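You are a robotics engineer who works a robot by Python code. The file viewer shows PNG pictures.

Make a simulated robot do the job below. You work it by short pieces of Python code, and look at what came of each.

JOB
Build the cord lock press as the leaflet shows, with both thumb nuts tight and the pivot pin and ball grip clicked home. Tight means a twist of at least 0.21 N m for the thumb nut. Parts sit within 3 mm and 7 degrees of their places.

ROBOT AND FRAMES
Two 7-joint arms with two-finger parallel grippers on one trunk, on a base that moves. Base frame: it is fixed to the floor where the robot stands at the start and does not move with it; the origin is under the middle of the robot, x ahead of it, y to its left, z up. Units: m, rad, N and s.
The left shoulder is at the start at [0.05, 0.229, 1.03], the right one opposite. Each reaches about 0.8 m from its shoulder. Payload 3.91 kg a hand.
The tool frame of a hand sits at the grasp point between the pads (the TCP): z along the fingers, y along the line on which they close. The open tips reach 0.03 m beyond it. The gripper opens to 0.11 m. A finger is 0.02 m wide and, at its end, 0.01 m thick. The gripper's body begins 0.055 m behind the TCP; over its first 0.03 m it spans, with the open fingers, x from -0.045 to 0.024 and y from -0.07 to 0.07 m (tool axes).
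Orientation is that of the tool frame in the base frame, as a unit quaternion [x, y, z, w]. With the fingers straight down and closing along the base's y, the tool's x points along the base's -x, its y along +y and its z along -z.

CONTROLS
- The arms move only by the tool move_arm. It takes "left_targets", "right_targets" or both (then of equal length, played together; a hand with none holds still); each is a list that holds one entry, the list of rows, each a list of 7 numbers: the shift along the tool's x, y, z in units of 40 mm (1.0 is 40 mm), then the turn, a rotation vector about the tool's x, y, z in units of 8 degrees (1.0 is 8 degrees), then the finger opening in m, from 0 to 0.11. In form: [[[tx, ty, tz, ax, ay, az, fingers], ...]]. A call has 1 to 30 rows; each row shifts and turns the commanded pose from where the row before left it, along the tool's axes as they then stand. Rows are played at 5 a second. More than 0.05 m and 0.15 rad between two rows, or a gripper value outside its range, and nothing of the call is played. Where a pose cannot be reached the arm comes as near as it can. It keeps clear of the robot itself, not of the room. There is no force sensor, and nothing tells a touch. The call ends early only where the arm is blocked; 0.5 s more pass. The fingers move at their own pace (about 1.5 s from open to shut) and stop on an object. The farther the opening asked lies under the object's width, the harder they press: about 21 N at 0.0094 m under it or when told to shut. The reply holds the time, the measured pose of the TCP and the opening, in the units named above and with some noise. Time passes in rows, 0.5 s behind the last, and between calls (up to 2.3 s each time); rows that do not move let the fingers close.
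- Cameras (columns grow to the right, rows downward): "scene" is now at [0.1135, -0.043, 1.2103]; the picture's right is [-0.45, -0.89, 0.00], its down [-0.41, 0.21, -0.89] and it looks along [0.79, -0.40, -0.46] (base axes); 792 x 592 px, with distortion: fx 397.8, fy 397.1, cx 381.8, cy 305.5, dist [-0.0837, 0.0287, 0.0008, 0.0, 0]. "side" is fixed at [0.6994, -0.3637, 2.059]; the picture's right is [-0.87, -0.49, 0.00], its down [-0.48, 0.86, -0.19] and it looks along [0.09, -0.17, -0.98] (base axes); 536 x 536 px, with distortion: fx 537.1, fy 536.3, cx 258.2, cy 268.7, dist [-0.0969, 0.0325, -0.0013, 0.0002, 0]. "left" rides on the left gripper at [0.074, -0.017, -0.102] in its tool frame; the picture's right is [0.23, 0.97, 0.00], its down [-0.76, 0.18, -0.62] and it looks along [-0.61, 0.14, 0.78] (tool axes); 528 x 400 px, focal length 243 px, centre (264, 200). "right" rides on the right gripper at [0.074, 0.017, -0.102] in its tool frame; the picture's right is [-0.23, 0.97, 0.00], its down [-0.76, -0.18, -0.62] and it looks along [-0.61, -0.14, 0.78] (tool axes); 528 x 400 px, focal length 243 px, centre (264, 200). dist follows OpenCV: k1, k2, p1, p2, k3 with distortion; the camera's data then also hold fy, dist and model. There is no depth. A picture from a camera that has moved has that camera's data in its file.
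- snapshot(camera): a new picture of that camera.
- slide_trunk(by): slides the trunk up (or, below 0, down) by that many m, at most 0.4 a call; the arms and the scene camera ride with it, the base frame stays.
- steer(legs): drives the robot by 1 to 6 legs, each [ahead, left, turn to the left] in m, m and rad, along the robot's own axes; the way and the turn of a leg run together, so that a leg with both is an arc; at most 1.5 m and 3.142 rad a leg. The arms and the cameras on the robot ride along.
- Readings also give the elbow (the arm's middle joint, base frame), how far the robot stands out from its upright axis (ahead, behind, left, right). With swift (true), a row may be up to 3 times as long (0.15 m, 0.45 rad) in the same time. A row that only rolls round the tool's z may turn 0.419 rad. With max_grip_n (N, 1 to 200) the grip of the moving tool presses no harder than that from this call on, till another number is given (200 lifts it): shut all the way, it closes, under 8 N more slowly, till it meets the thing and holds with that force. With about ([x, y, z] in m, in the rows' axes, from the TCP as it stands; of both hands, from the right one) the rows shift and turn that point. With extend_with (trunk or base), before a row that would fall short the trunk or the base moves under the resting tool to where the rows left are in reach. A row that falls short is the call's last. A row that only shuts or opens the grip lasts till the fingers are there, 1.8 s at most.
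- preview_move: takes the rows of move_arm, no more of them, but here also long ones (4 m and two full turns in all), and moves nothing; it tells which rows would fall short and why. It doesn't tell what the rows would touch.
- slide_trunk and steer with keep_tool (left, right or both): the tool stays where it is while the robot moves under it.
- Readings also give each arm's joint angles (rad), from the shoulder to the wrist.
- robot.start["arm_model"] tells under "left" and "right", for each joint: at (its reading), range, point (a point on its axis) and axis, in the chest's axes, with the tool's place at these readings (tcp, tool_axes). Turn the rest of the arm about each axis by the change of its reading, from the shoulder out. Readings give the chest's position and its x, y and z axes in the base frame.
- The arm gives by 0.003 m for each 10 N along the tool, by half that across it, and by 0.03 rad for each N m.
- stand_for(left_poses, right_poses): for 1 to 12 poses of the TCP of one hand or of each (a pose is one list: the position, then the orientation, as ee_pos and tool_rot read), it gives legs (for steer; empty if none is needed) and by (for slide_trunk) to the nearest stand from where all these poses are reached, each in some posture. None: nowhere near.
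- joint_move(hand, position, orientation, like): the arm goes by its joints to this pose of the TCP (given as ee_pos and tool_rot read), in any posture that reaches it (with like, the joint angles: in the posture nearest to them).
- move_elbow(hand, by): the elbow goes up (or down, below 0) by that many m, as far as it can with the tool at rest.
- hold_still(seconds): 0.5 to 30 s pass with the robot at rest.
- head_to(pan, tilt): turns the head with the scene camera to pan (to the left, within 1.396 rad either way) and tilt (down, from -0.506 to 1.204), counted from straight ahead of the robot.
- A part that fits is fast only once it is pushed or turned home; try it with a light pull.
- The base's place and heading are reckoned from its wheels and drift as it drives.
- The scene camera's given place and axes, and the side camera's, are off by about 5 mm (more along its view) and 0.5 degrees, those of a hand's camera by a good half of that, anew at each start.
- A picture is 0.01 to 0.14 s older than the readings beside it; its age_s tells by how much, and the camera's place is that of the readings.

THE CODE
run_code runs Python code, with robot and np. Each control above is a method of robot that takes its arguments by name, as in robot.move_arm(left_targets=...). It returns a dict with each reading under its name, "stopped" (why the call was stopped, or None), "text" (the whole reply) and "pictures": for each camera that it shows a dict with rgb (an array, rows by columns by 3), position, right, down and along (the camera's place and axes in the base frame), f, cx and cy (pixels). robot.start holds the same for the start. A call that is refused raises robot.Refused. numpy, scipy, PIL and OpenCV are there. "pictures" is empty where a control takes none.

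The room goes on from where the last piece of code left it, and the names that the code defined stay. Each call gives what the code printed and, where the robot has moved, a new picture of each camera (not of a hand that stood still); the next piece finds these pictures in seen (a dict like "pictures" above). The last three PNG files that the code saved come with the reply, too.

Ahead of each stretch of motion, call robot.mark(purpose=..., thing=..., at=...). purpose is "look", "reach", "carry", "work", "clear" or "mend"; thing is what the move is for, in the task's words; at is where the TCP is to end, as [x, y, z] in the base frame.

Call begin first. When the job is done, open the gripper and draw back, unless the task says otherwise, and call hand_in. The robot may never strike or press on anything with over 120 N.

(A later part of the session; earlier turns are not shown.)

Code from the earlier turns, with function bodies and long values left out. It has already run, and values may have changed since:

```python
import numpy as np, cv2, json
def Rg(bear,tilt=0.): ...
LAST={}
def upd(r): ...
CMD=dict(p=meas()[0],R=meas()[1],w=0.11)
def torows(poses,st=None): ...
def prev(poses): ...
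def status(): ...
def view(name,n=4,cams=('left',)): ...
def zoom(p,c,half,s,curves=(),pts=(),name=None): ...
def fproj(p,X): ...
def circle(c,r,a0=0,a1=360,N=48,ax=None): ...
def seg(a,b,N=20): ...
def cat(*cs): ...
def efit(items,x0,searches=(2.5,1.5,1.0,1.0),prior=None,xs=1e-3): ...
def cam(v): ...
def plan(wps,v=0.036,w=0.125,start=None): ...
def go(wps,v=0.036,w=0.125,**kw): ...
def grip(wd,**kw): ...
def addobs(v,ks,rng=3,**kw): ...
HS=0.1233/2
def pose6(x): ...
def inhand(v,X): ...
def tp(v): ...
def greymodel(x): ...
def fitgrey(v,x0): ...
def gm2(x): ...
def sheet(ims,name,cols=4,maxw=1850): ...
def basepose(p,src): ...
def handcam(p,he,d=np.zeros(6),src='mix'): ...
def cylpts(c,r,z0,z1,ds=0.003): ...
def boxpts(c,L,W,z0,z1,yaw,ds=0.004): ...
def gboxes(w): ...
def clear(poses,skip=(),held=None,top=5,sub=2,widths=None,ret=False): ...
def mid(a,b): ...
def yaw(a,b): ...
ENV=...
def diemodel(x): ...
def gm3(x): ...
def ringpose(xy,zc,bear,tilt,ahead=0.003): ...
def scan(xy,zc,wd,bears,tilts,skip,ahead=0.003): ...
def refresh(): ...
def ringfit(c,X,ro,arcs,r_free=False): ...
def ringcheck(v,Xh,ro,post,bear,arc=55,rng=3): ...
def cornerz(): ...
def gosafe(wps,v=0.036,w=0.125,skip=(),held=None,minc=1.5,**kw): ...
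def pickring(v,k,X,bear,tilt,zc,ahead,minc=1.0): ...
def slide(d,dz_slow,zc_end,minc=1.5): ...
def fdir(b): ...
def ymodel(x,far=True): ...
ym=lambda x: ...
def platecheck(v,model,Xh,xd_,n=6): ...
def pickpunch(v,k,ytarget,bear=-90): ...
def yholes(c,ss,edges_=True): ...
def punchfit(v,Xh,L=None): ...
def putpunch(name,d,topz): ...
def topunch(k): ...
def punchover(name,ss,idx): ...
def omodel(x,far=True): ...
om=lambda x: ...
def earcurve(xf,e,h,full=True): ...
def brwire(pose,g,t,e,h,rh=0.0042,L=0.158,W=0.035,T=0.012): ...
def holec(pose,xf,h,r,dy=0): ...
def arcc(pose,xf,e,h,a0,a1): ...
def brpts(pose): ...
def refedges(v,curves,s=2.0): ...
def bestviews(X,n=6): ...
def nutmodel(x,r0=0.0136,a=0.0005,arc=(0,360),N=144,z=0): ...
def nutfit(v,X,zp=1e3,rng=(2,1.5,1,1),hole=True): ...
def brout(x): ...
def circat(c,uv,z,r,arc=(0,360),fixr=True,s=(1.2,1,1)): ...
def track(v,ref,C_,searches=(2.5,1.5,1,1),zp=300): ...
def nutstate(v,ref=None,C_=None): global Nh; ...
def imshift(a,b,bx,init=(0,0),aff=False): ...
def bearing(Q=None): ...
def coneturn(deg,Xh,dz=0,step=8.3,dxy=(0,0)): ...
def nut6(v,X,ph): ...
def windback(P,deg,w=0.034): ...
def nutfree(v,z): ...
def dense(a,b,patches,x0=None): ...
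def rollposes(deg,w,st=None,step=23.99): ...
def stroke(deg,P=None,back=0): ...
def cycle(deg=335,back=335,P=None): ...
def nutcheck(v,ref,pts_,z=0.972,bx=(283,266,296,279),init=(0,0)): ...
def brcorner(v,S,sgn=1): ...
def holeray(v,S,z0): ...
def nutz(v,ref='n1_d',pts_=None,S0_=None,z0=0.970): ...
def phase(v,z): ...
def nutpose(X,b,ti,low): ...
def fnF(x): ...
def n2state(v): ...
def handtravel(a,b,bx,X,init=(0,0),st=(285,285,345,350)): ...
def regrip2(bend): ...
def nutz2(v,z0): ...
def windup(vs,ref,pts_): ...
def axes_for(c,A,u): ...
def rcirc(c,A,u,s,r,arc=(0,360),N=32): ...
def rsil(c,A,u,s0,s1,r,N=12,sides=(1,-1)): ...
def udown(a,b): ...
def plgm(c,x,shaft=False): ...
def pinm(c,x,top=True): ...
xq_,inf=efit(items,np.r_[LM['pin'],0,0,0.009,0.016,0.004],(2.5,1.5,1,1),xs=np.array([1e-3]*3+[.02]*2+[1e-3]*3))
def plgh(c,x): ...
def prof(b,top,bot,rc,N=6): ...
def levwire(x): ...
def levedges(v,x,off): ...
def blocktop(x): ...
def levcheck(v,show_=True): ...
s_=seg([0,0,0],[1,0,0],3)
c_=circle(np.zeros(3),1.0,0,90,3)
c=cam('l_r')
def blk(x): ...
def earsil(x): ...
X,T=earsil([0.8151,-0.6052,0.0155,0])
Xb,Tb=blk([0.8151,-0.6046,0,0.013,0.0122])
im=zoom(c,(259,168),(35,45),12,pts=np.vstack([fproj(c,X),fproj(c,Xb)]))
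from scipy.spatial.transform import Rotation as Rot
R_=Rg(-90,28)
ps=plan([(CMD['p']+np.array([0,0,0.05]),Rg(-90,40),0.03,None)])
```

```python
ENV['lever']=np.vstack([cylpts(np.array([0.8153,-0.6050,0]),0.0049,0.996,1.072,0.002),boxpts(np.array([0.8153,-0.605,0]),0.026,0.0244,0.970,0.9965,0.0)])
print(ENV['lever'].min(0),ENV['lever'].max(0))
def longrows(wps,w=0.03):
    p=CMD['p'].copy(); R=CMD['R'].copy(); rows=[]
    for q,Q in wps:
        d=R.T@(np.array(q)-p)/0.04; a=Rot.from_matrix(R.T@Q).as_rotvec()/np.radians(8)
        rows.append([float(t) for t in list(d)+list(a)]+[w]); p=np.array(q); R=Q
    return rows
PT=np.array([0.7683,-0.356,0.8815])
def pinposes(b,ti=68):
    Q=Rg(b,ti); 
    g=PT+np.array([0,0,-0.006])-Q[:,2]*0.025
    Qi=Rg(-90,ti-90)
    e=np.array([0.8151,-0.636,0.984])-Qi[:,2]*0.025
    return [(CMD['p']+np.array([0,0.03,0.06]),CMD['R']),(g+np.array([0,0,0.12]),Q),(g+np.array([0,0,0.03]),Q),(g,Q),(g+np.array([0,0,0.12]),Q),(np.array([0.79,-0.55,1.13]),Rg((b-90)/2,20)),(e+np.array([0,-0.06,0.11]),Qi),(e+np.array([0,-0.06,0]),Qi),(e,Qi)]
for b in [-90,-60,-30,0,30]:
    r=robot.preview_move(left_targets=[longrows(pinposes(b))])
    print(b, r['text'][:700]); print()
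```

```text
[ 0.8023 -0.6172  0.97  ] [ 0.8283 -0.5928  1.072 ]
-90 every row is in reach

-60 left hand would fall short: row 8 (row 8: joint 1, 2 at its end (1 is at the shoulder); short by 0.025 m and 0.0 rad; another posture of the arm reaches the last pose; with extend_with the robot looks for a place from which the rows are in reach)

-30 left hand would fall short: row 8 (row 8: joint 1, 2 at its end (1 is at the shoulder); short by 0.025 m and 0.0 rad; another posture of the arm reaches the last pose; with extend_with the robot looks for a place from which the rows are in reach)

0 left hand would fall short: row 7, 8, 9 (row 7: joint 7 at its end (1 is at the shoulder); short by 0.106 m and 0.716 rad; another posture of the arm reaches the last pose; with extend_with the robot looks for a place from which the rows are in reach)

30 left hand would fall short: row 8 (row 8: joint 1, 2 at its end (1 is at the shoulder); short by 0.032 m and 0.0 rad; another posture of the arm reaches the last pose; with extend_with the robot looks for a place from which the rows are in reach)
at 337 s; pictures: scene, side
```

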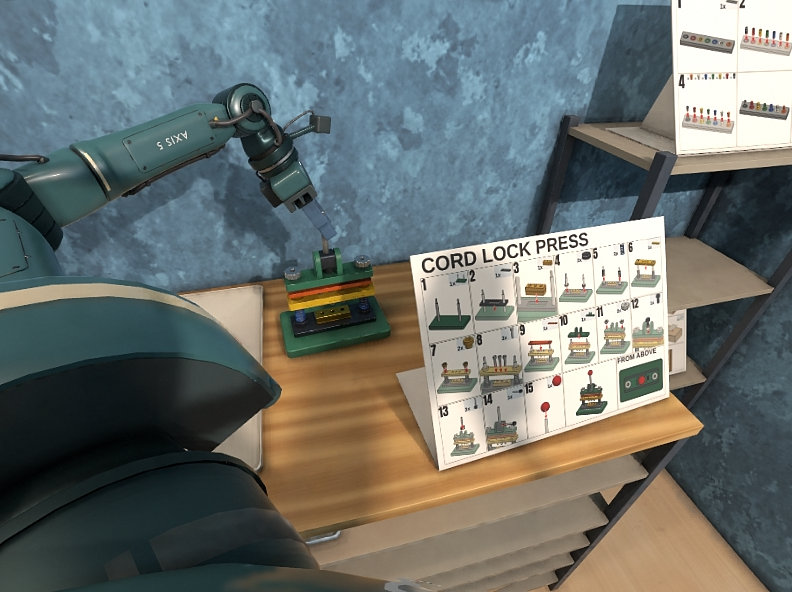

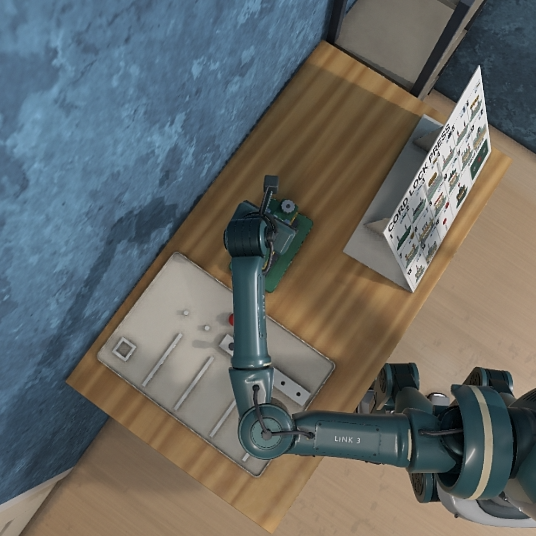

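```python
AM=robot.start['arm_model']['left']
print(AM if not isinstance(AM,dict) else {k:(v if k!='joints' else '') for k,v in AM.items()})
print([k for k in LAST.keys()])
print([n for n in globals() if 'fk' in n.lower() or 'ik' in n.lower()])
```

```text
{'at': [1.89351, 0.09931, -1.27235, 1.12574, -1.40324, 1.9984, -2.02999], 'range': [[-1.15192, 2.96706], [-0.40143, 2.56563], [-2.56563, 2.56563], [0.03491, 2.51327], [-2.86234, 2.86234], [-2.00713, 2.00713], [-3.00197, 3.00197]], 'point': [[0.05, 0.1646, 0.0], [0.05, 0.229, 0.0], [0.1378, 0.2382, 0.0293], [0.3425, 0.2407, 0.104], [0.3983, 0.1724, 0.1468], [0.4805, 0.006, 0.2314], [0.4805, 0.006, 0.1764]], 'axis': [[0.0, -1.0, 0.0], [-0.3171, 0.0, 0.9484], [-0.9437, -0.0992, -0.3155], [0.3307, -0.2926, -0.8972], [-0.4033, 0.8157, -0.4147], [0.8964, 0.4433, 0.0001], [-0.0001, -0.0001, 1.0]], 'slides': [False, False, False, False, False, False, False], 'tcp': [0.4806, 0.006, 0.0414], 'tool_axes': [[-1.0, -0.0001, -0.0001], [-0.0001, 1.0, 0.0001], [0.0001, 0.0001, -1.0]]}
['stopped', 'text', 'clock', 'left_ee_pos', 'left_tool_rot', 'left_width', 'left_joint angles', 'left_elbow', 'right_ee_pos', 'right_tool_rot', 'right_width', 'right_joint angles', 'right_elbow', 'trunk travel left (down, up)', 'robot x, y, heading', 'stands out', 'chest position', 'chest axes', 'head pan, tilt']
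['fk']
at 337 s; pictures: none, as the robot has not moved
```

```python
from scipy.optimize import least_squares
RNG=np.array(AM['range']); AT=np.array(AM['at'])
CP=np.array(LAST['chest position']); CA=np.array(LAST['chest axes']); print(CP,CA)
def FK(q):
    R=np.eye(3); t=np.zeros(3); pts=[]
    for i in range(7):
        a=np.array(AM['axis'][i]); a=a/np.linalg.norm(a); p=np.array(AM['point'][i])
        pts.append(R@p+t)
        Ri=Rot.from_rotvec(a*(q[i]-AT[i])).as_matrix()
        t=R@(p-Ri@p)+t; R=R@Ri
    Cm=CA.reshape(3,3).T
    return CP+Cm@(R@np.array(AM['tcp'])+t), Cm@R@np.array(AM['tool_axes']).T, [CP+Cm@p for p in pts]
q0=np.array(LAST['left_joint angles']); p_,R_,J_=FK(q0); print(p_,LAST['left_ee_pos'],np.round(R_,3),J_[3],LAST['left_elbow'])
def IK(p,R,q,ez=None,q3=None):
    def res(x):
        a,B,J=FK(x)
        r=list((a-p)*100)+list(Rot.from_matrix(B@R.T).as_rotvec()*20)
        if ez is not None: r.append((J[3][2]-ez)*30)
        elif q3 is not None: r.append((x[2]-q3)*3)
        else: r+=list((x-q)*0.02)
        return r
    s=least_squares(res,q); return s.x,s.cost
W=pinposes(-90)
for nm,(p,R) in [('pick',W[3]),('pre',W[7]),('end',W[8])]:
    print(nm)
    q=q0.copy()
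    for q3 in [-1.03,-0.7,-0.4,-0.1,0.2,None,-1.3,-1.6,-1.9]:
        if q3 is None: q=q0.copy(); continue
        q,cst=IK(p,R,q,q3=q3); print('  ',np.round(q,2),'elb',np.round(FK(q)[2][3],3),'cost %.1e'%cst,'marg %.2f'%np.min(np.minimum(q-RNG[:,0],RNG[:,1]-q)))
```

```text
[ 0.1334 -0.4639  1.1793] [[ 0.4449 -0.8956  0.    ]
 [ 0.8956  0.4449  0.    ]
 [ 0.      0.      1.    ]]
[ 0.8145 -0.5993  1.0619] [0.8154, -0.5995, 1.0617] [[-0.006 -1.    -0.004]
 [-0.884  0.007 -0.467]
 [ 0.467  0.001 -0.884]] [ 0.6395 -0.2701  1.1898] [0.6398, -0.2707, 1.191]
pick
   [ 3.67  2.43 -1.03  1.19 -3.08  2.46 -2.17] elb [ 0.6   -0.404  0.981] cost 9.4e-23 marg -0.70
   [ 4.32  2.07 -0.7   1.19 -4.35  2.15 -2.79] elb [ 0.664 -0.391  1.113] cost 5.8e-28 marg -1.48
   [ 4.52  1.94 -0.65  1.17 -4.6   2.   -2.83] elb [ 0.666 -0.363  1.145] cost 3.0e-01 marg -1.73
   [ 4.52  1.92 -0.61  1.15 -4.63  1.98 -2.82] elb [ 0.665 -0.355  1.145] cost 1.3e+00 marg -1.77
   [ 4.52  1.87 -0.54  1.11 -4.69  1.96 -2.81] elb [ 0.663 -0.344  1.147] cost 3.0e+00 marg -1.82
   [ 3.3   2.56 -1.3   1.19 -2.27  2.31 -1.74] elb [ 0.543 -0.355  0.933] cost 8.1e-27 marg -0.33
   [ 2.92  2.6  -1.6   1.19 -1.68  1.99 -1.58] elb [ 0.494 -0.277  0.93 ] cost 2.8e-28 marg -0.03
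   [ 2.53  2.54 -1.9   1.19 -1.19  1.65 -1.62] elb [ 0.471 -0.2    0.976] cost 1.4e-24 marg 0.03
pre
   [ 1.38  0.74 -1.03  0.71 -2.2   2.05 -0.63] elb [ 0.642 -0.534  1.145] cost 2.8e-28 marg -0.04
   [ 1.29  0.67 -0.7   0.71 -2.51  2.12 -0.71] elb [ 0.634 -0.544  1.124] cost 6.1e-21 marg -0.11
   [ 1.23  0.59 -0.4   0.71 -2.83  2.16 -0.81] elb [ 0.622 -0.559  1.108] cost 3.5e-21 marg -0.16
   [ 1.2   0.49 -0.1   0.71 -3.18  2.18 -0.94] elb [ 0.607 -0.577  1.097] cost 3.1e-21 marg -0.32
   [ 1.2   0.38  0.2   0.71 -3.56  2.15 -1.07] elb [ 0.59  -0.599  1.094] cost 8.6e-22 marg -0.70
   [ 1.48  0.77 -1.3   0.71 -1.98  1.98 -0.59] elb [ 0.646 -0.529  1.163] cost 2.5e-28 marg 0.03
   [ 1.59  0.78 -1.6   0.71 -1.75  1.9  -0.56] elb [ 0.647 -0.527  1.183] cost 2.3e-26 marg 0.11
   [ 1.7   0.76 -1.9   0.71 -1.53  1.82 -0.55] elb [ 0.645 -0.53   1.204] cost 6.4e-27 marg 0.19
end
   [ 1.29  0.98 -1.03  1.03 -2.06  2.08 -0.54] elb [ 0.664 -0.461  1.137] cost 7.0e-27 marg -0.08
   [ 1.14  0.9  -0.7   1.03 -2.31  2.18 -0.62] elb [ 0.656 -0.473  1.108] cost 1.1e-28 marg -0.17
   [ 1.04  0.79 -0.4   1.03 -2.61  2.26 -0.75] elb [ 0.643 -0.492  1.082] cost 2.6e-19 marg -0.26
   [ 0.99  0.65 -0.1   1.03 -3.    2.31 -0.94] elb [ 0.624 -0.52   1.06 ] cost 4.2e-28 marg -0.31
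   [ 1.    0.48  0.2   1.03 -3.46  2.3  -1.17] elb [ 0.599 -0.557  1.048] cost 1.0e-27 marg -0.60
   [ 1.43  1.01 -1.3   1.03 -1.89  2.   -0.5 ] elb [ 0.667 -0.456  1.159] cost 2.6e-24 marg 0.00
   [ 1.6   1.02 -1.6   1.03 -1.73  1.92 -0.48] elb [ 0.668 -0.455  1.183] cost 5.6e-27 marg 0.09
   [ 1.76  1.   -1.9   1.03 -1.57  1.82 -0.47] elb [ 0.666 -0.457  1.207] cost 1.7e-26 marg 0.18
at 337 s; pictures: none, as the robot has not moved
```

```python
for b in [-90,-75,-60,-45]:
    p,R=pinposes(b)[3]; print(b)
    q=q0.copy()
    for q3 in [-1.3,-1.6,-1.9,-2.1,-2.3,-2.5]:
        q,cst=IK(p,R,q,q3=q3); print('  ',np.round(q,2),'elb',np.round(FK(q)[2][3],3),'cost %.1e'%cst,'marg %.2f'%np.min(np.minimum(q-RNG[:,0],RNG[:,1]-q)))
def pinposes2(b,ti=68):
    Q=Rg(b,ti); 
    g=PT+np.array([0,0,-0.006])-Q[:,2]*0.025
    Qi=Rg(-90,ti-90)
    e=np.array([0.8151,-0.636,0.984])-Qi[:,2]*0.025
    return [(CMD['p']+np.array([0,0.025,0.045]),CMD['R']),(np.array([0.78,-0.42,1.03]),Rg((b-90)/2,48)),(g+np.array([0,0,0.05]),Q),(g,Q),(g+np.array([0,0,0.08]),Q),(np.array([0.76,-0.50,1.06]),Rg((b-90)/2,30)),(np.array([0.76,-0.66,1.06]),Rg(-90,-5)),(e+np.array([0,-0.055,0.03]),Qi),(e+np.array([0,-0.05,0]),Qi),(e,Qi)]
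for b in [-90,-75,-60,-45,-30]:
    r=robot.preview_move(left_targets=[longrows(pinposes2(b))])
    print(b, r['text'][:700]); print()
```

```text
Traceback (most recent call last):
  File "code162", line 2, in <module>
    p,R=pinposes(b)[3]; print(b)
        ~~~~~~~~^^^
  File "code159", line 11, in pinposes
    Q=Rg(b,ti);
  File "code9", line 5, in Rg
    return R.from_euler('z',bear,degrees=True).as_matrix()@R.from_euler('y',-tilt,degrees=True).as_matrix()@np.diag([1.,-1,-1])
           ^^^^^^^^^^^^
AttributeError: 'numpy.ndarray' object has no attribute 'from_euler'
at 337 s; pictures: none, as the robot has not moved
```

```python
R=Rot
import dis,types
mine={'p','q','c','X','T','W','r','v','b','k','P','PT','CP','CA','AT','AM','RNG','FK','IK','p0','p1','q0','ps','R_','J_','p_','c_','s_','lw','f','im','ims','cs','blk','earsil','Xb','Tb','nm','q3','cst','longrows','pinposes','Rot'}
def gl(code):
    s=set(i.argval for i in dis.get_instructions(code) if i.opname=='LOAD_GLOBAL')
    for k_ in code.co_consts:
        if isinstance(k_,types.CodeType): s|=gl(k_)
    return s
for n_,f_ in list(globals().items()):
    if isinstance(f_,types.FunctionType) and f_.__code__.co_filename.startswith('code'):
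        u_=gl(f_.__code__)&mine
        if u_: print(n_,f_.__code__.co_filename,u_)
```

```text
fk code3 {'AM'}
earsil code157 {'c'}
longrows code159 {'Rot'}
pinposes code159 {'PT'}
FK code161 {'AT', 'Rot', 'CA', 'CP', 'AM'}
IK code161 {'Rot', 'FK'}
at 337 s; pictures: none, as the robot has not moved
```

```python
for b in [-90,-75,-60,-45]:
    pp,QQ=pinposes(b)[3]; print(b)
    q=q0.copy()
    for q3 in [-1.3,-1.6,-1.9,-2.1,-2.3,-2.5]:
        q,cst=IK(pp,QQ,q,q3=q3); print('  ',np.round(q,2),'elb',np.round(FK(q)[2][3],3),'cost %.1e'%cst,'marg %.2f'%np.min(np.minimum(q-RNG[:,0],RNG[:,1]-q)))
def pinposes2(b,ti=68):
    Q=Rg(b,ti); 
    g=PT+np.array([0,0,-0.006])-Q[:,2]*0.025
    Qi=Rg(-90,ti-90)
    e=np.array([0.8151,-0.636,0.984])-Qi[:,2]*0.025
    return [(CMD['p']+np.array([0,0.025,0.045]),CMD['R']),(np.array([0.78,-0.42,1.03]),Rg((b-90)/2,48)),(g+np.array([0,0,0.05]),Q),(g,Q),(g+np.array([0,0,0.08]),Q),(np.array([0.76,-0.50,1.06]),Rg((b-90)/2,30)),(np.array([0.76,-0.66,1.06]),Rg(-90,-5)),(e+np.array([0,-0.055,0.03]),Qi),(e+np.array([0,-0.05,0]),Qi),(e,Qi)]
for b in [-90,-75,-60,-45,-30]:
    r=robot.preview_move(left_targets=[longrows(pinposes2(b))])
    print(b, r['text'][:700]); print()
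```

```text
-90
   [ 3.3   2.56 -1.3   1.19 -2.27  2.31 -1.74] elb [ 0.543 -0.355  0.933] cost 8.1e-27 marg -0.33
   [ 2.92  2.6  -1.6   1.19 -1.68  1.99 -1.58] elb [ 0.494 -0.277  0.93 ] cost 2.8e-28 marg -0.03
   [ 2.53  2.54 -1.9   1.19 -1.19  1.65 -1.62] elb [ 0.471 -0.2    0.976] cost 1.4e-24 marg 0.03
   [ 2.25  2.44 -2.1   1.19 -0.82  1.44 -1.76] elb [ 0.477 -0.16   1.03 ] cost 1.4e-25 marg 0.13
   [ 1.93  2.27 -2.3   1.19 -0.35  1.28 -2.  ] elb [ 0.505 -0.143  1.1  ] cost 3.0e-21 marg 0.27
   [ 1.38  1.96 -2.47  1.19  0.41  1.3  -2.45] elb [ 0.574 -0.181  1.184] cost 4.5e-03 marg 0.10
-75
   [ 3.25  2.72 -1.3   1.44 -2.1   2.12 -1.52] elb [ 0.5   -0.366  0.905] cost 4.8e-26 marg -0.29
   [ 2.84  2.77 -1.6   1.44 -1.61  1.74 -1.4 ] elb [ 0.441 -0.274  0.91 ] cost 4.1e-20 marg -0.21
   [ 2.42  2.7  -1.9   1.44 -1.15  1.35 -1.48] elb [ 0.417 -0.185  0.97 ] cost 5.3e-21 marg -0.14
   [ 2.12  2.58 -2.1   1.44 -0.75  1.1  -1.66] elb [ 0.429 -0.139  1.038] cost 8.8e-21 marg -0.01
   [ 1.74  2.36 -2.3   1.44 -0.11  0.94 -2.07] elb [ 0.475 -0.122  1.13 ] cost 1.7e-27 marg 0.21
   [ 1.31  2.09 -2.4   1.43  0.58  1.04 -2.52] elb [ 0.545 -0.157  1.202] cost 4.7e-02 marg 0.17
-60
   [ 3.24  2.89 -1.3   1.66 -2.06  1.91 -1.37] elb [ 0.458 -0.386  0.885] cost 2.1e-24 marg -0.32
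   [ 2.83  2.94 -1.6   1.66 -1.66  1.51 -1.25] elb [ 0.393 -0.287  0.894] cost 3.8e-26 marg -0.37
   [ 2.4   2.86 -1.9   1.66 -1.25  1.08 -1.3 ] elb [ 0.368 -0.188  0.958] cost 1.5e-28 marg -0.30
   [ 2.09  2.73 -2.1   1.66 -0.83  0.79 -1.51] elb [ 0.382 -0.134  1.032] cost 4.5e-28 marg -0.16
   [ 1.7   2.48 -2.3   1.66  0.04  0.62 -2.13] elb [ 0.44  -0.109  1.137] cost 3.0e-28 marg 0.09
   [ 1.3   2.2  -2.38  1.66  0.84  0.8  -2.7 ] elb [ 0.518 -0.141  1.212] cost 6.3e-02 marg 0.18
-45
   [-0.61  1.88 -1.3   1.86 -1.19 -1.52  0.12] elb [ 0.652 -0.315  1.238] cost 6.6e-28 marg 0.49
   [-0.19  1.86 -1.6   1.86 -1.28 -1.4   0.08] elb [ 0.637 -0.284  1.249] cost 1.3e-22 marg 0.61
   [ 0.22  1.89 -1.9   1.86 -1.36 -1.27  0.04] elb [ 0.619 -0.252  1.254] cost 1.2e-26 marg 0.65
   [ 0.53  1.93 -2.1   1.86 -1.44 -1.16  0.02] elb [ 0.601 -0.225  1.255] cost 1.9e-26 marg 0.47
   [ 0.91  2.05 -2.3   1.86 -1.57 -0.96  0.01] elb [ 0.564 -0.182  1.248] cost 6.3e-27 marg 0.27
   [ 1.34  2.29 -2.4   1.86 -1.87 -0.62  0.08] elb [ 0.493 -0.127  1.21 ] cost 5.1e-02 marg 0.17
-90 every row is in reach

-75 every row is in reach

-60 every row is in reach

-45 every row is in reach

-30 every row is in reach
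at 337 s; pictures: scene, side
```

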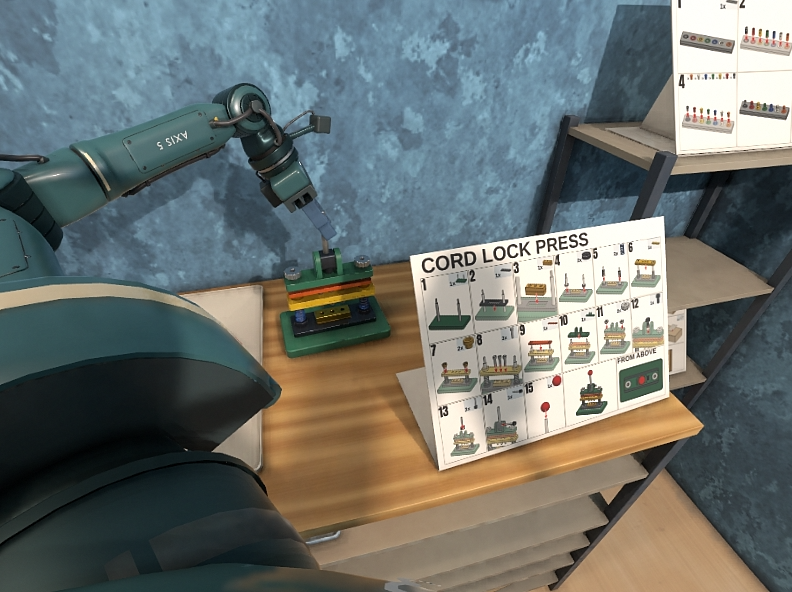

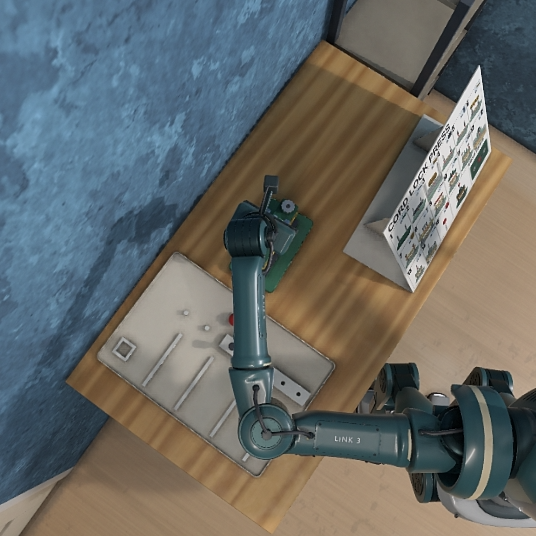

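```python
TI=16
Qp=Rg(-90,90-TI); Qi=Rg(-90,-TI)
Uh=np.array([-0.0136,0,0.0264])
Uw=PT+np.array([0,0,-0.0146])
gp=Uw-Qp@Uh; print('grasp tcp',gp)
HOLE=np.array([0.8151,-0.6277,0.984])
ep=HOLE-Qi@Uh; print('end tcp',ep)
hov=gp+np.array([0,0.022,0.022])
wp=[(CMD['p']+np.array([0,0.04,0.02]),Rg(-90,31),None,None),(np.array([0.785,-0.42,1.02]),Rg(-90,52),0.038,None),(hov,Qp,0.038,None)]
ps=plan(wp); print(len(ps)); print(clear(ps))
print(clear([(gp,Qp,0.038)],skip=('pin',)))
print(clear([(ep+np.array([0,-d,0]),Qi,0.017) for d in np.linspace(0.055,0,12)],skip=('pin',)))
allw=[(a,b) for a,b,_,_ in wp]+[(gp,Qp),(gp+[0,0,0.06],Qp),(np.array([0.76,-0.50,1.06]),Rg(-90,35)),(np.array([0.76,-0.66,1.06]),Rg(-90,0)),(ep+np.array([0,-0.055,0.03]),Qi),(ep+np.array([0,-0.05,0]),Qi),(ep,Qi)]
print(robot.preview_move(left_targets=[longrows(allw)])['text'])
print(prev(ps)['text'] if isinstance(prev(ps),dict) else prev(ps))
```

```text
grasp tcp [ 0.7683 -0.3344  0.8872]
end tcp [ 0.8151 -0.648   1.0056]
12
clear: [('lever', 'tip-', np.float64(10.6), '2/24'), ('pin', 'tip-', np.float64(20.2), '24/24'), ('bracket', 'tip-', np.float64(41.2), '1/24'), ('rails', 'box', np.float64(48.2), '24/24'), ('rack', 'tip+', np.float64(53.4), '24/24')]
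None
clear: [('rails', 'box', np.float64(26.3), '2/2'), ('rack', 'tip-', np.float64(31.4), '2/2'), ('bracket', 'tip-', np.float64(32.1), '1/2'), ('nut1', 'tip-', np.float64(33.8), '1/2'), ('floor', 'box', np.float64(35.2), '2/2')]
None
clear: [('bracket', 'tip-', np.float64(2.8), '24/24'), ('nut2', 'tip-', np.float64(3.5), '17/24'), ('lever', 'box', np.float64(8.2), '24/24'), ('post2', 'tip+', np.float64(12.3), '17/24'), ('plg', 'tip+', np.float64(18.6), '24/24')]
None
every row is in reach
every row is in reach
at 337 s; pictures: scene, side
```

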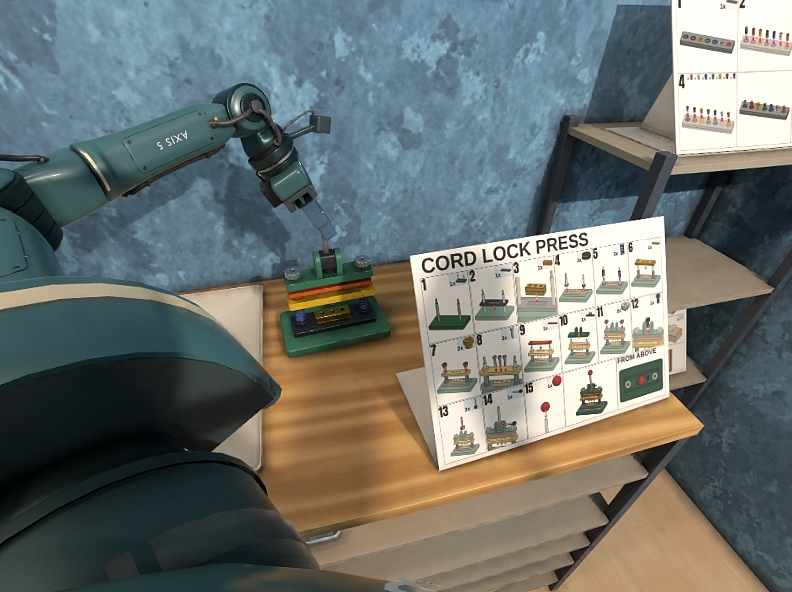

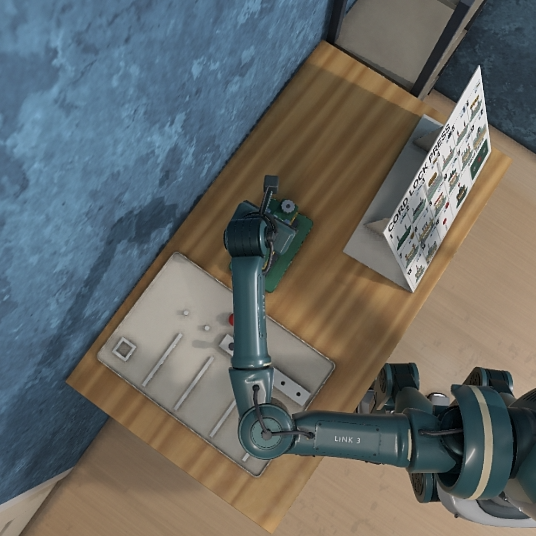

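```python
robot.mark(purpose='reach',thing='pivot pin',at=[float(a) for a in gp])
gosafe(wp,v=0.032,w=0.11)
upd(robot.hold_still(seconds=0.5)); status()
view('p_hov',3,cams=('left','scene'))
c=cam('p_hov')
x0=xq_.copy()
X,T=pinm(c,x0)
uv=fproj(c,PT[None])[0]; print(uv)
zoom(c,(int(uv[0]),int(uv[1])+12),(50,45),10,pts=fproj(c,X)).save('a.png')
```

```text
clear [('lever', 'tip-', 10.6, '2/26'), ('pin', 'tip-', 20.2, '26/26'), ('bracket', 'tip-', 40.9, '1/26'), ('rails', 'box', 48.2, '26/26')]
t 340.3 tcp [ 0.7709 -0.3135  0.907 ] err mm [ 2.6 -1.1 -2.2] rot mrad [ 0.6  1.1 -0.9] w 0.0372 q [2.059, 2.34, -2.204, 1.098, -0.449, 1.457, -1.932] elb [0.4934, -0.1455, 1.0744] chest [0.134, -0.4647, 1.1815]  
t 340.8 tcp [ 0.771  -0.3136  0.9071] err mm [ 2.7 -1.2 -2.1] rot mrad [5.7 1.7 2.3] w 0.0372 q [2.058, 2.34, -2.203, 1.1, -0.45, 1.456, -1.932] elb [0.4939, -0.1434, 1.0731] chest [0.1341, -0.4647, 1.1815]  
[263.9201 166.8501]
at 341 s; pictures: scene, left, side, a.png
```

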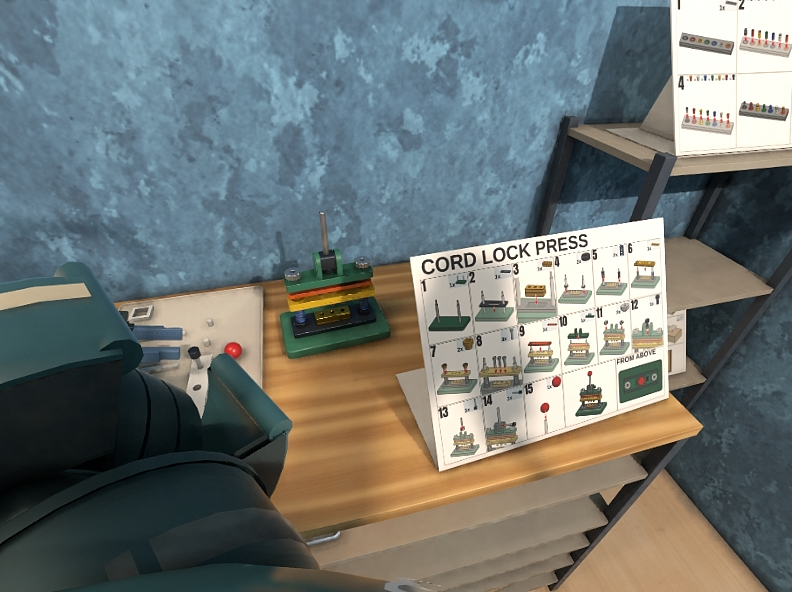

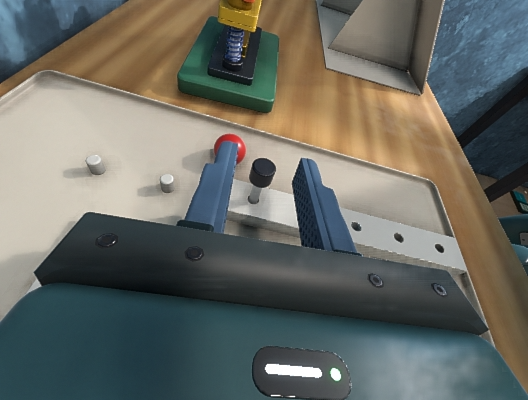

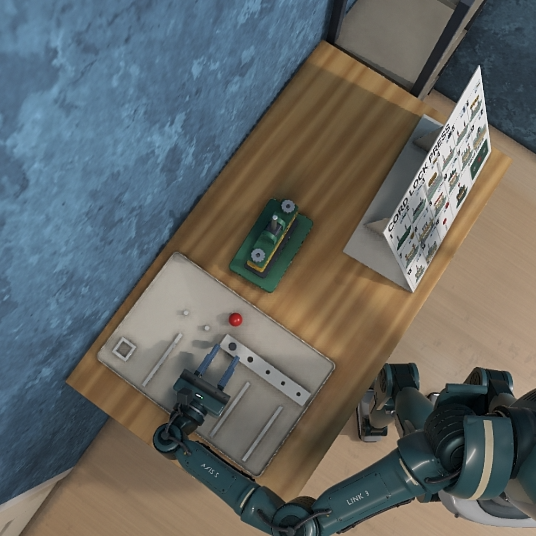

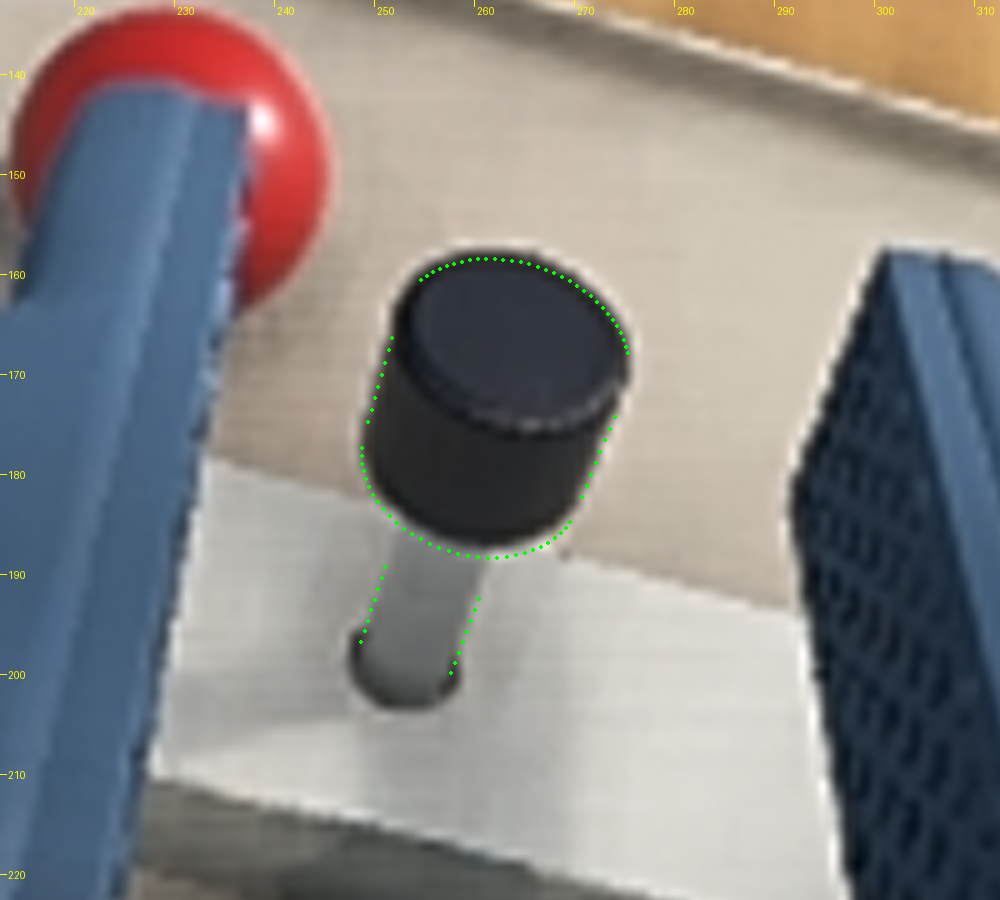

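```python
cs=cam('p_hov_scene')
def fx(x): 
    y=xq_.copy(); y[:3]=x[:3]; return y
print(efit.__doc__)
res=efit([(c,lambda x:pinm(c,fx(x)))],xq_[:3].copy(),(2,1.5,1,1),prior=lambda x:[(x[2]-0.8821)*300])
print(res[0], {k:v for k,v in res[1].items() if k!='pts'})
xh=res[0]
T_=tp('p_hov'); print(T_)
print('in hand',inhand('p_hov',xh))
def fingerwire(v,w):
    t=tp(v); out=[]
    for s in (1,-1):
        y0=s*w/2; y1=s*(w/2+0.01)
        cs_=[(0.01,y0,0.03),(0.01,y1,0.03),(-0.01,y1,0.03),(-0.01,y0,0.03)]
        for i in range(4):
            out.append(seg(np.array(cs_[i]),np.array(cs_[(i+1)%4]),5)[0]); a=np.array(cs_[i]); out.append(seg(a,a-[0,0,0.027],8)[0])
    return np.vstack(out)
Fw=fingerwire('p_hov',0.0372)
print(type(T_), len(T_))
```

```text
items: list of (view or fn(x)->view, fn(x)->(X,T))
[ 0.7682 -0.3573  0.8817] {'rms': 0.20463673601318128, 'med': 0.09479778088819475, 'n': 97}
(array([ 0.77  , -0.3131,  0.9074]), array([[ 0.0013, -1.    ,  0.0009],
       [-0.2809, -0.0013, -0.9597],
       [ 0.9597,  0.001 , -0.2809]]))
in hand [-0.0122  0.0019  0.0496]
<class 'tuple'> 2
at 341 s; pictures: none, as the robot has not moved
```

```python
tP,tR=tp('p_hov')
Fw_w=tP+Fw@tR.T
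Xs,Ts=pinm(cs,fx(xh))
cs['gam']=0.7
a=zoom(cs,(185,352),(40,30),12,pts=np.vstack([fproj(cs,Fw_w),fproj(cs,Xs)]))
b=zoom(c,(265,165),(60,40),8,pts=fproj(c,Fw_w))
sheet([a,b],'a.png',cols=1)
```

```text
at 341 s; pictures: a.png
```

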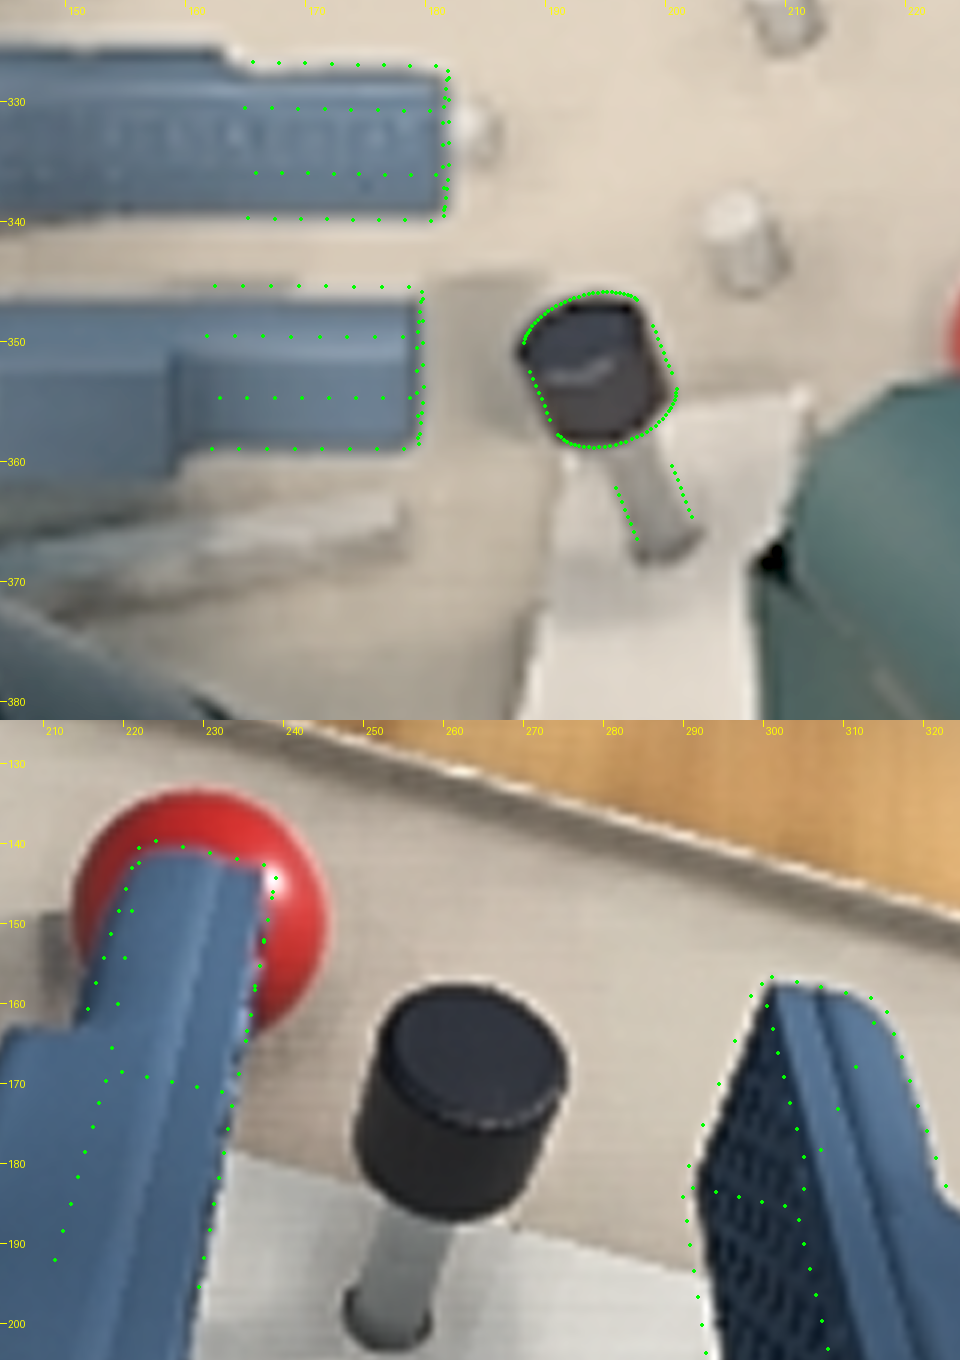

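```python
ptop=np.array([0.7682,-0.3568,0.8822]); Uw=ptop-[0,0,0.0146]
off=tP-CMD['p']; print(off)
gp=Uw-Qp@Uh
gosafe([(gp-off,Qp,0.028,None)],v=0.014,skip=('pin',))
upd(robot.hold_still(seconds=0.5)); status()
view('p_in',3,cams=('left','scene'))
c=cam('p_in'); cs=cam('p_in_scene')
res=efit([(c,lambda x:pinm(c,fx(x)))],ptop.copy(),(2,1.5,1,1),prior=lambda x:[(x[2]-0.8822)*3000])
xh=res[0]; print(xh,res[1]['rms'])
tP,tR=tp('p_in'); print('U in hand',tR.T@(xh-[0,0,0.0146]-tP),'want',Uh)
Fw_w=tP+fingerwire('p_in',LAST['left_width'])@tR.T
cs['gam']=0.7
a=zoom(cs,(185,355),(40,30),12,pts=np.vstack([fproj(cs,Fw_w),fproj(cs,pinm(cs,fx(xh))[0])]))
b=zoom(c,(265,180),(60,45),8,pts=fproj(c,pinm(c,fx(xh))[0]))
sheet([a,b],'a.png',cols=1)
```

```text
[ 0.0017 -0.0008 -0.0019]
clear [('rails', 'box', 28.8, '8/8'), ('rack', 'tip+', 34.0, '8/8'), ('floor', 'box', 37.8, '8/8'), ('ball', 'tip-', 41.5, '8/8')]
t 342.0 tcp [ 0.7687 -0.3352  0.8896] err mm [ 2.2 -0.8 -0.2] rot mrad [1.7 1.7 2.3] w 0.0284 q [2.114, 2.344, -2.267, 1.126, -0.466, 1.396, -1.944] elb [0.4941, -0.1529, 1.0666] chest [0.1341, -0.4646, 1.1815]  
t 342.5 tcp [ 0.7686 -0.3354  0.8896] err mm [ 2.1 -1.  -0.2] rot mrad [ 2.8  1.1 -0.9] w 0.0284 q [2.114, 2.344, -2.267, 1.127, -0.466, 1.396, -1.944] elb [0.4941, -0.1529, 1.0666] chest [0.1341, -0.4647, 1.1815]  
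[ 0.7682 -0.3572  0.8823] 0.19563488259542963
U in hand [-0.014  -0.0001  0.0275] want [-0.0136  0.      0.0264]
at 342 s; pictures: scene, left, side, a.png
```

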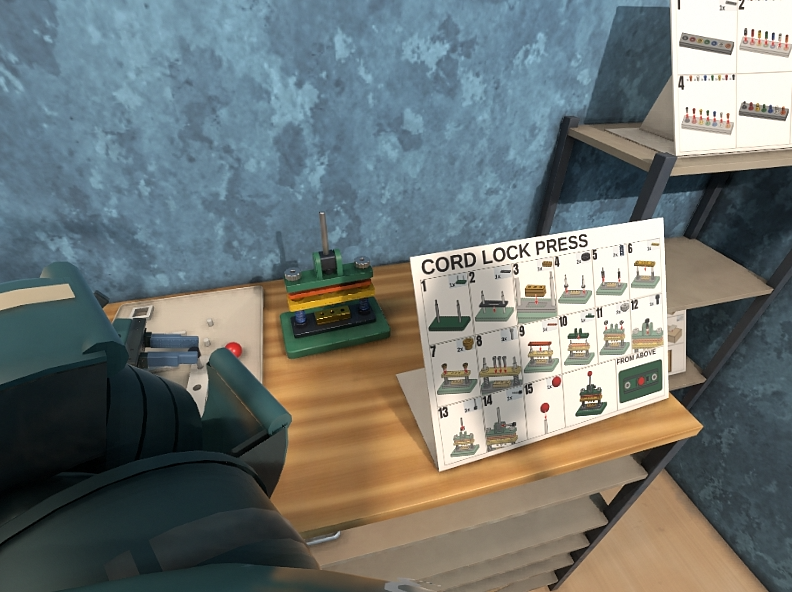

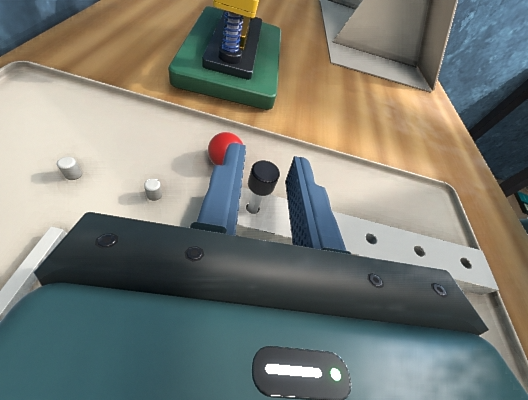

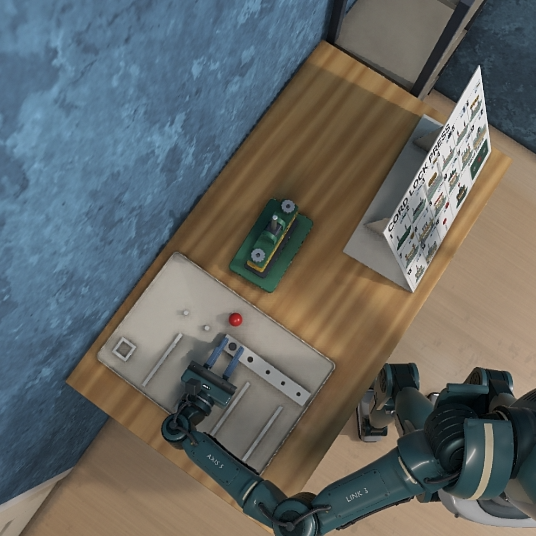

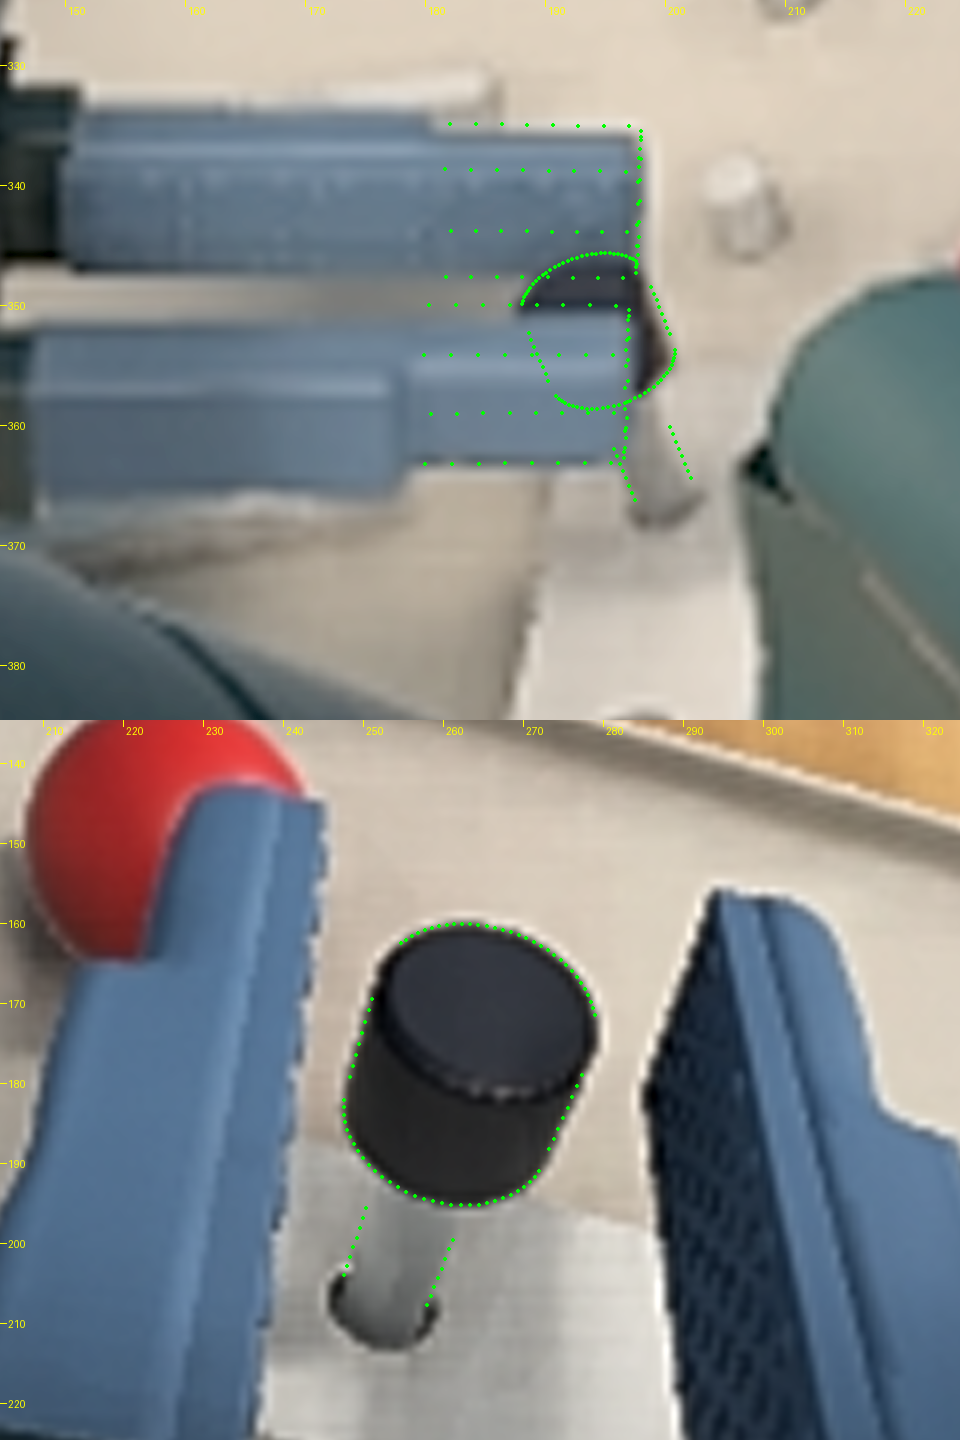

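```python
pn=CMD['p']+CMD['R']@np.array([-0.0008,0,0.0009])
go([(pn,None,0.024,None)])
grip(0.0)
upd(robot.hold_still(seconds=0.5)); status()
view('p_g',3,cams=('left','scene'))
c=cam('p_g'); cs=cam('p_g_scene')
res=efit([(c,lambda x:pinm(c,fx(x)))],xh.copy(),(2,1.5,1,1),prior=lambda x:[(x[2]-0.8822)*3000])
xh=res[0]; print(xh,res[1]['rms'])
tP,tR=tp('p_g'); print('U in hand',tR.T@(xh-[0,0,0.0146]-tP),'want',Uh)
Fw_w=tP+fingerwire('p_g',LAST['left_width'])@tR.T
cs['gam']=0.7
a=zoom(cs,(185,355),(40,30),12,pts=np.vstack([fproj(cs,Fw_w),fproj(cs,pinm(cs,fx(xh))[0])]))
b=zoom(c,(265,180),(60,45),8,pts=fproj(c,pinm(c,fx(xh))[0]))
sheet([a,b],'a.png',cols=1)
```

```text
t 343.0 tcp [ 0.7682 -0.3341  0.8886] err mm [ 1.7  1.  -0.2] rot mrad [3.7 1.4 4.2] w 0.0237 q [2.115, 2.344, -2.271, 1.126, -0.466, 1.396, -1.946] elb [0.4929, -0.1507, 1.0644] chest [0.1341, -0.4647, 1.1815]  
t 343.6 tcp [ 0.7686 -0.3359  0.8875] err mm [ 2.1 -0.8 -1.3] rot mrad [2.6 0.9 1.1] w 0.0167 q [2.115, 2.344, -2.271, 1.129, -0.466, 1.393, -1.946] elb [0.4929, -0.1507, 1.0644] chest [0.1341, -0.4647, 1.1815]  
t 344.1 tcp [ 0.7685 -0.3358  0.8875] err mm [ 2.  -0.7 -1.3] rot mrad [ 1.7  0.  -0. ] w 0.0167 q [2.115, 2.346, -2.271, 1.129, -0.466, 1.393, -1.946] elb [0.4929, -0.1507, 1.0644] chest [0.134, -0.4647, 1.1815]  
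Traceback (most recent call last):
  File "code170", line 7, in <module>
    res=efit([(c,lambda x:pinm(c,fx(x)))],xh.copy(),(2,1.5,1,1),prior=lambda x:[(x[2]-0.8822)*3000])
  File "code16", line 42, in efit
    pv=V(p,x); uv,n=pn(pv,*fn(x)); e,ok,b=edges(pv,uv,n,s); ob.append((e,n,ok,np.sqrt(np.minimum(b,15)/15)))
                    ~~^^^^^^^^^^^
TypeError: 'numpy.ndarray' object is not callable
at 344 s; pictures: scene, left, side
```

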